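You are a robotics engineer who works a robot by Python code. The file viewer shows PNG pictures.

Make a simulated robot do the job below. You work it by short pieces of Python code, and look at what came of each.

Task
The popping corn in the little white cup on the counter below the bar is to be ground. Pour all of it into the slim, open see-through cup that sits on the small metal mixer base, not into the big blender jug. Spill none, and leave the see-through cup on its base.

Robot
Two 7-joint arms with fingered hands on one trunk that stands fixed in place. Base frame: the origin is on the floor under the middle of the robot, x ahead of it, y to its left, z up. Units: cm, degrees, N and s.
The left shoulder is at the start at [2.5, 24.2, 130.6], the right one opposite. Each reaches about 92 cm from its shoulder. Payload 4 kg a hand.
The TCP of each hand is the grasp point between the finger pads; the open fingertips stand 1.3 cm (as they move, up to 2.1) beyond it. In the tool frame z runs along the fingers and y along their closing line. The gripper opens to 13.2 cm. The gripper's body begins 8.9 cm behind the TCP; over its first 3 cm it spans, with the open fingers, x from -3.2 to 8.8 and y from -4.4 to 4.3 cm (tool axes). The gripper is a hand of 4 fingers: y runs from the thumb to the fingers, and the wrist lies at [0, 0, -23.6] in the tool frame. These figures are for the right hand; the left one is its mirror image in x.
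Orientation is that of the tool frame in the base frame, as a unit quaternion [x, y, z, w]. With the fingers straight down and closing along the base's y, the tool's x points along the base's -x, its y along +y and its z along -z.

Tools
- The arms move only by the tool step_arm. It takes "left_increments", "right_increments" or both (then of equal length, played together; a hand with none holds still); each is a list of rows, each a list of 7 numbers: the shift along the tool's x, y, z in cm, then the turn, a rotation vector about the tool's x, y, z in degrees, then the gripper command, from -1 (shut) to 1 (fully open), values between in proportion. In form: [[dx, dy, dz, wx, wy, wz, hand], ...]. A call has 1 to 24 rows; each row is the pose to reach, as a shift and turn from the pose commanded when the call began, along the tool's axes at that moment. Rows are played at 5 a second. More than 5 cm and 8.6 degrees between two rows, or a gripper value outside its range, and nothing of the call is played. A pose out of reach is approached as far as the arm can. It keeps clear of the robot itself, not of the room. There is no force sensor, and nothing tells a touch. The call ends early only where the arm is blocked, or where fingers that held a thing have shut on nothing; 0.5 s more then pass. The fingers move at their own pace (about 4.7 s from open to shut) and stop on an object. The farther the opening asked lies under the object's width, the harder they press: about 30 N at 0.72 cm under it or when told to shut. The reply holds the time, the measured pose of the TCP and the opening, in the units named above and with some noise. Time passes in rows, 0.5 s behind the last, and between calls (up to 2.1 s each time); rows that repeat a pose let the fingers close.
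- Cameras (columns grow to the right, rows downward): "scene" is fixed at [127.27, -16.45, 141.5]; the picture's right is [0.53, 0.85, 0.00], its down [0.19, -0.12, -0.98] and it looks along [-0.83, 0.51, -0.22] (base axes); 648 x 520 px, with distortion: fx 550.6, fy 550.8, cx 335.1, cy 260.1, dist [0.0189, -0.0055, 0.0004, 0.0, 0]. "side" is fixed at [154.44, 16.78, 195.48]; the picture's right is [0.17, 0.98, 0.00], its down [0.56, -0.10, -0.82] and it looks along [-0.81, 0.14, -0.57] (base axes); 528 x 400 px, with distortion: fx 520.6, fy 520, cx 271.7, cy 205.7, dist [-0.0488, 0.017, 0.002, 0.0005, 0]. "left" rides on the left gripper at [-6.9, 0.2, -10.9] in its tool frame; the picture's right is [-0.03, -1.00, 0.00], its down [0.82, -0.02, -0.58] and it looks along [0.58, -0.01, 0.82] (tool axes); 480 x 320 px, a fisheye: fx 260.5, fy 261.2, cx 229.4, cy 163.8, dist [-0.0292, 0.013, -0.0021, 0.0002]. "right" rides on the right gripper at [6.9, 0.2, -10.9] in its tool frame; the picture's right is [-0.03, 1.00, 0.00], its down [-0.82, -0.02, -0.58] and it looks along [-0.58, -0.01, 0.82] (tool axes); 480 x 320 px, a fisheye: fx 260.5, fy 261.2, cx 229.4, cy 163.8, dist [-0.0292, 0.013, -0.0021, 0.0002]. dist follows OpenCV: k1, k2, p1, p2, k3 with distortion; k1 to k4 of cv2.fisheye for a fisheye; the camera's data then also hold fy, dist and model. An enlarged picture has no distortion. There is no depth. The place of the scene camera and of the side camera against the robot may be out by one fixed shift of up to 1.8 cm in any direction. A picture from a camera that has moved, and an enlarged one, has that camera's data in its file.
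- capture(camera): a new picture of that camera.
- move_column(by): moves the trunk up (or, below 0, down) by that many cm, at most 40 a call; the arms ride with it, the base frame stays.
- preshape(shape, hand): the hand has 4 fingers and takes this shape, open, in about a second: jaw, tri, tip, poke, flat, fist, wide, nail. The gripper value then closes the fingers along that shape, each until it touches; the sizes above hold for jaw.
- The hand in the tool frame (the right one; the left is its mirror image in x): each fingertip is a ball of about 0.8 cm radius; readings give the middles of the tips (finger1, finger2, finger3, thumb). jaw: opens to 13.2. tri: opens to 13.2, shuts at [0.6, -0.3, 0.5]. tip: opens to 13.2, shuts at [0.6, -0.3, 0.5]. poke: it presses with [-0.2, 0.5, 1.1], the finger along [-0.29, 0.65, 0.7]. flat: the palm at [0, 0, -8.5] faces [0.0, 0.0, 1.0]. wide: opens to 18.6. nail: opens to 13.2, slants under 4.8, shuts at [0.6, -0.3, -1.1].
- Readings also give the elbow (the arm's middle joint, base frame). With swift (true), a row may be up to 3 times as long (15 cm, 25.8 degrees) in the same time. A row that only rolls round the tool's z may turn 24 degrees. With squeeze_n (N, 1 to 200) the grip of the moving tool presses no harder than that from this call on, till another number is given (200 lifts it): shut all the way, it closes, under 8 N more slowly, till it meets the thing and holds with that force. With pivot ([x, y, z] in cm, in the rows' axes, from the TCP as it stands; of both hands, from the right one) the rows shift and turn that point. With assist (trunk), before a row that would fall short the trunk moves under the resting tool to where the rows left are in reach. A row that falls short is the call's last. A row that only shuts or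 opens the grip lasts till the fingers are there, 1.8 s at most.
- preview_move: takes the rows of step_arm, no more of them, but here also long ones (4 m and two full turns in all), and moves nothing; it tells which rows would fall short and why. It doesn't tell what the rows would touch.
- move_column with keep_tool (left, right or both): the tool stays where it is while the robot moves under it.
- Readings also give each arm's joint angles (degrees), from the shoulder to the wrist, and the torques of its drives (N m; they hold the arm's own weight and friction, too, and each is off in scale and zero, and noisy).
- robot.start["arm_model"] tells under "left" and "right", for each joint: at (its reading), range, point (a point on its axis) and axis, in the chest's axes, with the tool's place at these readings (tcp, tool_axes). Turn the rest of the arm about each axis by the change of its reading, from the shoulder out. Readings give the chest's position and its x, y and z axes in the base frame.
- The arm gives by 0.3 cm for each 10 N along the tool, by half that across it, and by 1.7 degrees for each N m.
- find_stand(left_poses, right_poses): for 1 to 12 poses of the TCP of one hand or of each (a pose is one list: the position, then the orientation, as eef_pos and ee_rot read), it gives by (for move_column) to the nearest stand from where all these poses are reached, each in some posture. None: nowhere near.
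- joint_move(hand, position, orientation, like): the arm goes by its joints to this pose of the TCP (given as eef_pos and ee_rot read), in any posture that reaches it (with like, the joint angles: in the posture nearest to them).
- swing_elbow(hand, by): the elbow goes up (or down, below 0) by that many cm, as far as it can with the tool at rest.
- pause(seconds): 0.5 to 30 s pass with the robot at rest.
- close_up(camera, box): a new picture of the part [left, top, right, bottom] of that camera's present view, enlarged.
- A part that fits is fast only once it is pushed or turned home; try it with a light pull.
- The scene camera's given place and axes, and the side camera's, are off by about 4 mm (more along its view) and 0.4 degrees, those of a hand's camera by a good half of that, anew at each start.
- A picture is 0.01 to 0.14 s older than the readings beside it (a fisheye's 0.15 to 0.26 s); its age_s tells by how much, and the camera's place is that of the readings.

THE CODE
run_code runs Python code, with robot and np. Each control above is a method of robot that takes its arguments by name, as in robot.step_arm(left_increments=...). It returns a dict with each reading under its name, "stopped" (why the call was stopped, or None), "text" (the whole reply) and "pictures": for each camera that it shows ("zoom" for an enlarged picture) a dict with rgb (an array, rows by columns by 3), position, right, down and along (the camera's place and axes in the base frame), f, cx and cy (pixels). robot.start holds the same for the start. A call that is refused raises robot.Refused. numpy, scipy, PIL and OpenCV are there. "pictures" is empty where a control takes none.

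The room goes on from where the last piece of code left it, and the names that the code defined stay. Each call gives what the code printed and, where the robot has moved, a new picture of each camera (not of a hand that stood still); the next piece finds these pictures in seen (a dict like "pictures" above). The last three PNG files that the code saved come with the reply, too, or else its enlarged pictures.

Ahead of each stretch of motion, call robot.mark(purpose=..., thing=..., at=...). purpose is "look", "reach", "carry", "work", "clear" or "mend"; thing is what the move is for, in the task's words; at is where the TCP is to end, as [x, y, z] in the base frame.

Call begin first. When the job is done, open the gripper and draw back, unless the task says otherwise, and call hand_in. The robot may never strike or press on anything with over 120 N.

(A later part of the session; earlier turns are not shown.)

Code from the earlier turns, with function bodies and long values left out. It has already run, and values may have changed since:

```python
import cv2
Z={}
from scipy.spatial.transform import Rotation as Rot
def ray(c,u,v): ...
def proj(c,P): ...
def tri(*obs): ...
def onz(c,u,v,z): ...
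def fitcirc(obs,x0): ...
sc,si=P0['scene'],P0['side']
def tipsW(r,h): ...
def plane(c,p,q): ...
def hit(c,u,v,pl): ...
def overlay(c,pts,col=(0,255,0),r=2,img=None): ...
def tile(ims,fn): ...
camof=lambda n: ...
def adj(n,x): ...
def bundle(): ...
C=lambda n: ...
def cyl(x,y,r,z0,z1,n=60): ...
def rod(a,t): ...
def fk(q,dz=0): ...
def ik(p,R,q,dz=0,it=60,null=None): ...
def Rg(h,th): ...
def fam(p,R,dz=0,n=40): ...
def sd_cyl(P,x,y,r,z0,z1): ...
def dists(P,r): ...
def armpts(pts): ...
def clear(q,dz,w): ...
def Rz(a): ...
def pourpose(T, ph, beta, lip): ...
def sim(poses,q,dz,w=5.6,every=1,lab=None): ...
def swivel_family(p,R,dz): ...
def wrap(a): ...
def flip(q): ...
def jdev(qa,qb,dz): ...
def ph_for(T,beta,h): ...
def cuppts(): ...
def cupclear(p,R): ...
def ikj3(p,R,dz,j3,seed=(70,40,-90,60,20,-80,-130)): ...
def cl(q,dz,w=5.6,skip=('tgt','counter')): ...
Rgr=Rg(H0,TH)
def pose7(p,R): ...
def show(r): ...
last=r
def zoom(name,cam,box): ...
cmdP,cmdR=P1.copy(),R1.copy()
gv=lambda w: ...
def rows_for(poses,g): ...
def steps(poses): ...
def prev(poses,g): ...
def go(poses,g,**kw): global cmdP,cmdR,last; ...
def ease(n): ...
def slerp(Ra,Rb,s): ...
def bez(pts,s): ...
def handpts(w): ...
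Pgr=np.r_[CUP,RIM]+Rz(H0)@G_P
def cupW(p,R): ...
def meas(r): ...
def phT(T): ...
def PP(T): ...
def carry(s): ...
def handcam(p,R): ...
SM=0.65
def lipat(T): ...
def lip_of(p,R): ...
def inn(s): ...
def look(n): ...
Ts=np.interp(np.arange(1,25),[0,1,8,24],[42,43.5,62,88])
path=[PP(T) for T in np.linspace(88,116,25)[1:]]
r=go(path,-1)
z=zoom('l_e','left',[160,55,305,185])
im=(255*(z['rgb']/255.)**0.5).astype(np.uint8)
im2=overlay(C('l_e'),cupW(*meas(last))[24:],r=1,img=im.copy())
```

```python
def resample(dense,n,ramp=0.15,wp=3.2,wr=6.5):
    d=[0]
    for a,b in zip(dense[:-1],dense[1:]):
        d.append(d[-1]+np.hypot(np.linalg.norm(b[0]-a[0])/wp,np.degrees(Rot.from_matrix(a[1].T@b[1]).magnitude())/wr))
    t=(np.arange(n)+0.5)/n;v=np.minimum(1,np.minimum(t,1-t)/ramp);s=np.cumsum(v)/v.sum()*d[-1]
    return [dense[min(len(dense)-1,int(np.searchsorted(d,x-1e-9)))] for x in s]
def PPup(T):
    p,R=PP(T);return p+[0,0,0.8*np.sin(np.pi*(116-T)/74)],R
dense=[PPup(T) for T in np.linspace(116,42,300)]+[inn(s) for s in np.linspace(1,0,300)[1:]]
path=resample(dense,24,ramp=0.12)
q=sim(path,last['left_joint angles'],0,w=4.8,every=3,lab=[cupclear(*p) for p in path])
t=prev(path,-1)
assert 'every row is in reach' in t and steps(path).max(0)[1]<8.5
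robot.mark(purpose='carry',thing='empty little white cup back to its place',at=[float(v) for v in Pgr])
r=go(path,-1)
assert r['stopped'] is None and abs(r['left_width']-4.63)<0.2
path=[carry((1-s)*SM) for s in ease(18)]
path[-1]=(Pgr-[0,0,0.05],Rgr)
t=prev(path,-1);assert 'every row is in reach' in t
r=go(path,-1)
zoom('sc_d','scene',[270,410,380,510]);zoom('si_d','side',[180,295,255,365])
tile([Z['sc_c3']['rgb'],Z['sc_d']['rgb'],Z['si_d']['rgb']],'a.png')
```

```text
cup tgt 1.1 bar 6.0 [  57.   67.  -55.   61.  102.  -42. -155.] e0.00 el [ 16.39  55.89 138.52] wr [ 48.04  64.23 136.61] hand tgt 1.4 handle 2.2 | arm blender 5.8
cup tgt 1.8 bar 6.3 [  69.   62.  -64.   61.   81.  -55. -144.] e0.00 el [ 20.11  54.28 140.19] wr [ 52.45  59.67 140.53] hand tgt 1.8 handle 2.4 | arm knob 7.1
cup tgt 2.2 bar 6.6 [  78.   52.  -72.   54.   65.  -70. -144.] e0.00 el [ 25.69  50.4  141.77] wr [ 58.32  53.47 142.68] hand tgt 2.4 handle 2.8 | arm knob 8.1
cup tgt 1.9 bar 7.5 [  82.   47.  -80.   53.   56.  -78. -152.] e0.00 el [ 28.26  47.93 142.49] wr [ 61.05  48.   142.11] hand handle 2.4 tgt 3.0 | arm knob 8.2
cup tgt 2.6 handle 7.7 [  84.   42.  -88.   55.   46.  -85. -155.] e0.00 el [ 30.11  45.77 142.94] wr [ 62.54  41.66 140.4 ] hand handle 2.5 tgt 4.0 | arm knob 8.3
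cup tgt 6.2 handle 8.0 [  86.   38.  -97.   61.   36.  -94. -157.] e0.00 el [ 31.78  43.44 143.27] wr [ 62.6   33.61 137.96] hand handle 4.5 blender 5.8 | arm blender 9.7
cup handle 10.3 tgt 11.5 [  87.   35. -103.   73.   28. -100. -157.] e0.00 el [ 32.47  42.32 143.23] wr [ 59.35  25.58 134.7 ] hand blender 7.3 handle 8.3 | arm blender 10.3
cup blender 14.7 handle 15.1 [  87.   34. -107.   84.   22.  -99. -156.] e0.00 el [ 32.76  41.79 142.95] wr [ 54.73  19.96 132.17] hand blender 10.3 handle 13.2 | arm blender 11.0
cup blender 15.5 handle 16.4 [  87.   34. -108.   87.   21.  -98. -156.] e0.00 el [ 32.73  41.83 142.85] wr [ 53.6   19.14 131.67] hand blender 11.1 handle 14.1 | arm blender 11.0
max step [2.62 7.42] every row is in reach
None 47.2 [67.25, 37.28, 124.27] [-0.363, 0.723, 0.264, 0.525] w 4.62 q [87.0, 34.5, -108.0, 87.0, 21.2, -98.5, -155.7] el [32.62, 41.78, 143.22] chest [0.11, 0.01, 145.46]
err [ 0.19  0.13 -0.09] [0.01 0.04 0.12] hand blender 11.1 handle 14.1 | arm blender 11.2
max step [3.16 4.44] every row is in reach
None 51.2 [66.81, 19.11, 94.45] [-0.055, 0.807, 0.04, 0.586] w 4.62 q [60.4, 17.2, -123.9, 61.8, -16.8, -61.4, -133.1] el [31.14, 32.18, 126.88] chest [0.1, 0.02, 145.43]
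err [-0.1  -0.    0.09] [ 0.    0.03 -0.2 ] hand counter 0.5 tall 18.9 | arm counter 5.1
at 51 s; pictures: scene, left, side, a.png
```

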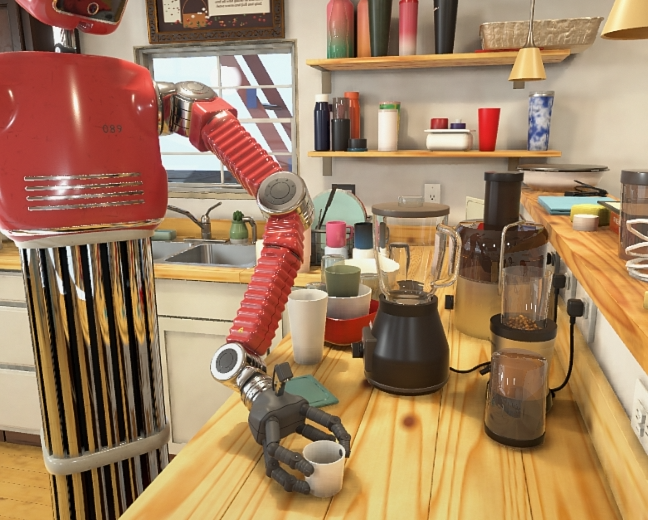

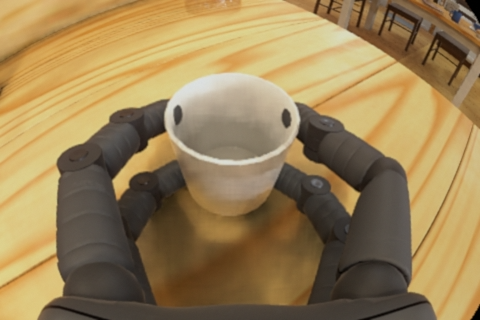

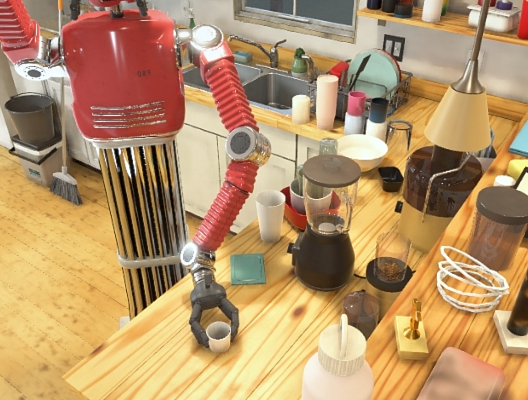

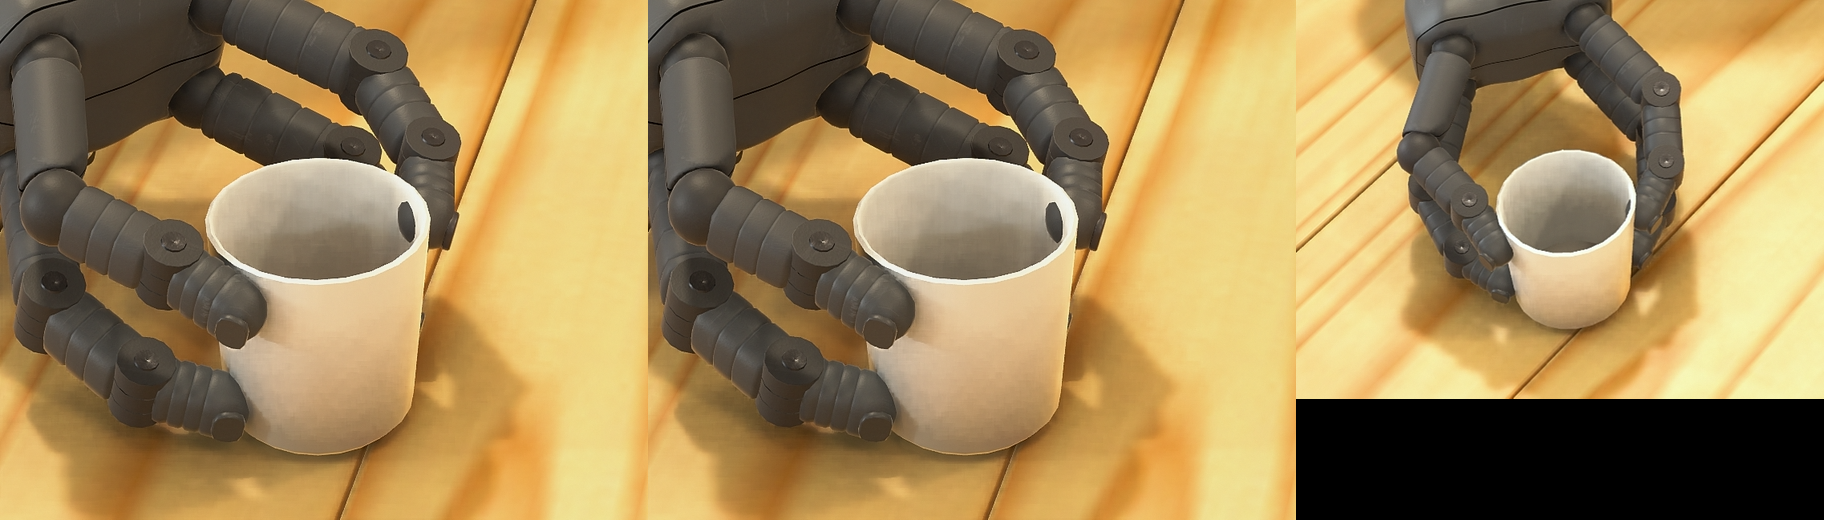

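```python
Pend=np.array([57.,19,120]);Rend=Rg(4,27);Pd=cmdP.copy()
path=[(Pd,Rgr)]+[(bez([Pd,Pd-7*Rgr[:,2]+[0,0,1],[57,18,104],Pend],s),slerp(Rgr,Rend,s)) for s in ease(15)]
g=[gv(8.5)]+list(np.minimum(1,np.linspace(gv(9),1.4,15)))
t=prev(path,g);assert 'every row is in reach' in t and steps(path).max(0)[0]<4.9
robot.mark(purpose='clear',thing='little white cup',at=[float(v) for v in Pend])
r=go(path,g)
zoom('l_f','left',[185,130,275,220]);zoom('sc_f','scene',[440,240,620,470]);zoom('si_f','side',[320,205,440,345]);zoom('si_f2','side',[365,222,425,292])
tile([Z['l_f']['rgb'],Z['sc_f']['rgb'],Z['si_f']['rgb']],'a.png')
n1=robot.capture(camera='scene')['pictures']['scene']['rgb'];n2=robot.capture(camera='side')['pictures']['side']['rgb']
d=lambda a,b:np.clip(np.abs(a.astype(int)-b)*4,0,255).astype(np.uint8)
tile([d(n1,sc['rgb']),d(n2,si['rgb']),d(Z['si_f2']['rgb'],Z['si_t2']['rgb'])],'b.png')
```

```text
max step [3.08 0.98] every row is in reach
None 56.0 [56.9, 19.04, 120.08] [-0.032, 0.852, 0.018, 0.522] w 13.12 q [92.8, 42.8, -120.7, 123.8, 8.9, -77.3, -158.2] el [29.54, 46.25, 145.13] chest [0.1, 0.01, 145.49]
err [-0.1   0.04  0.08] [-0.16  0.    0.21] hand blender 18.1 knob 22.5 | arm blender 13.3
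at 56 s; pictures: scene, left, side, a.png, b.png
```

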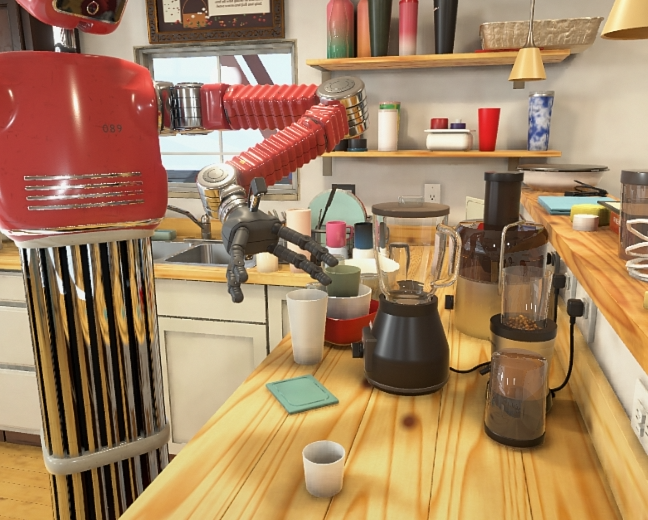

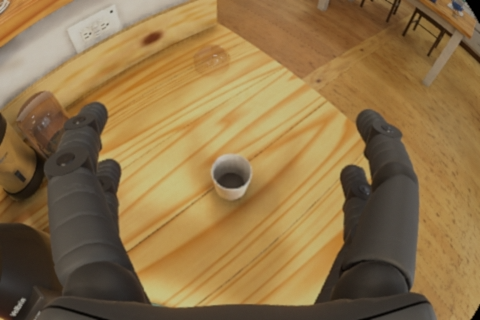

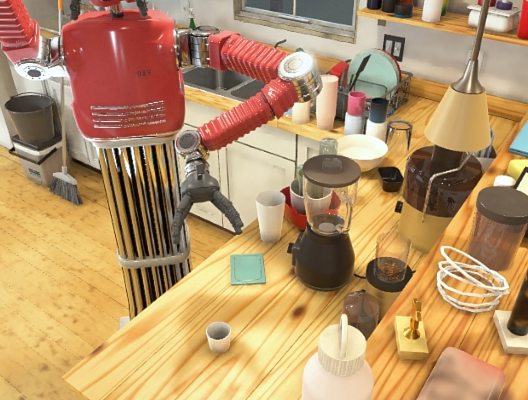

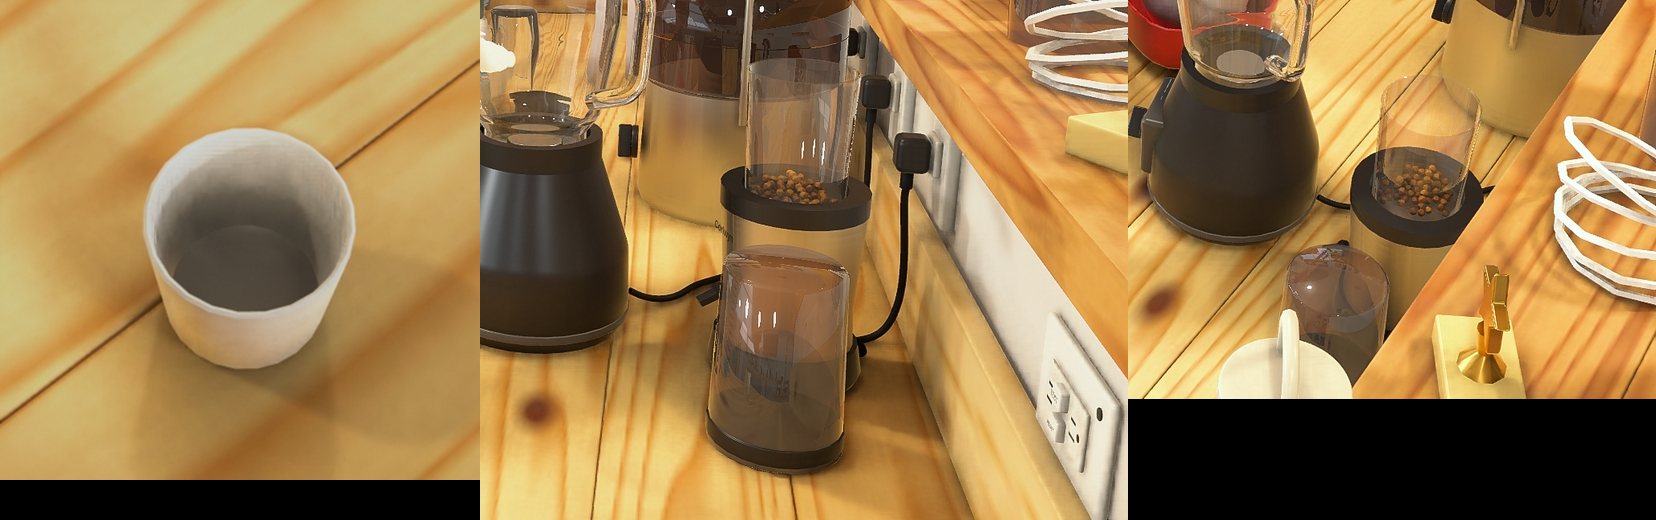

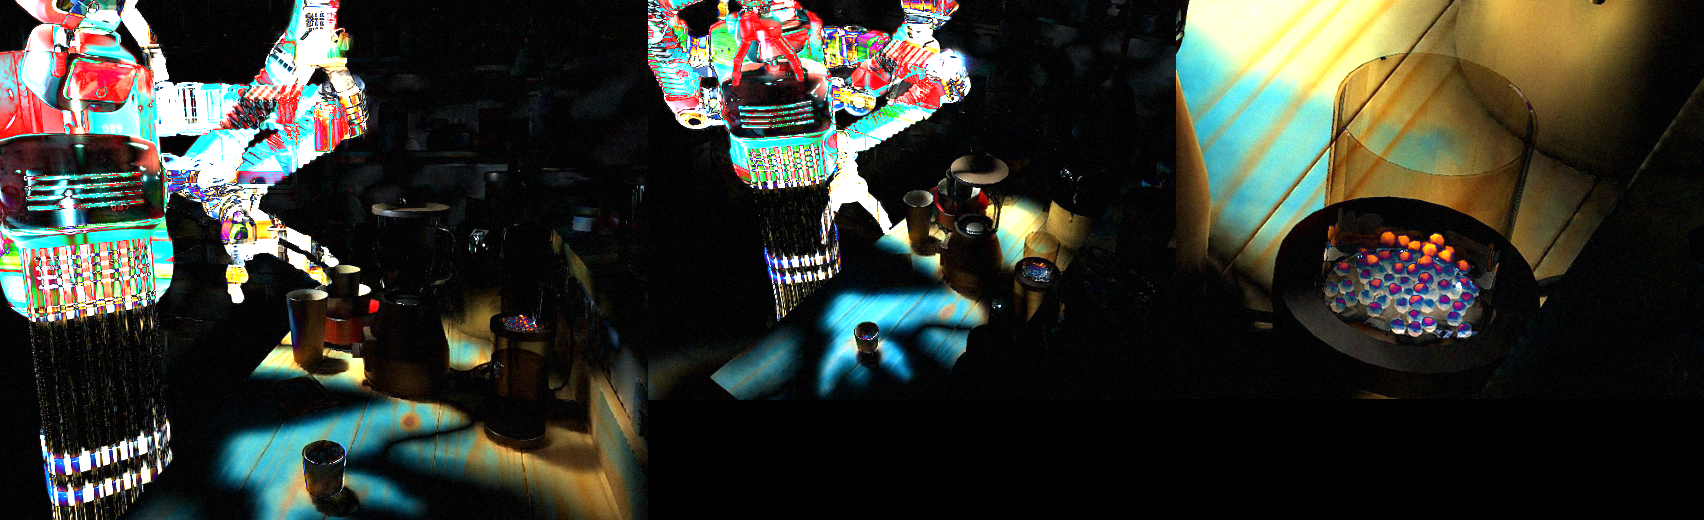

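Request:
hand_in()

```text
Handed in.
```

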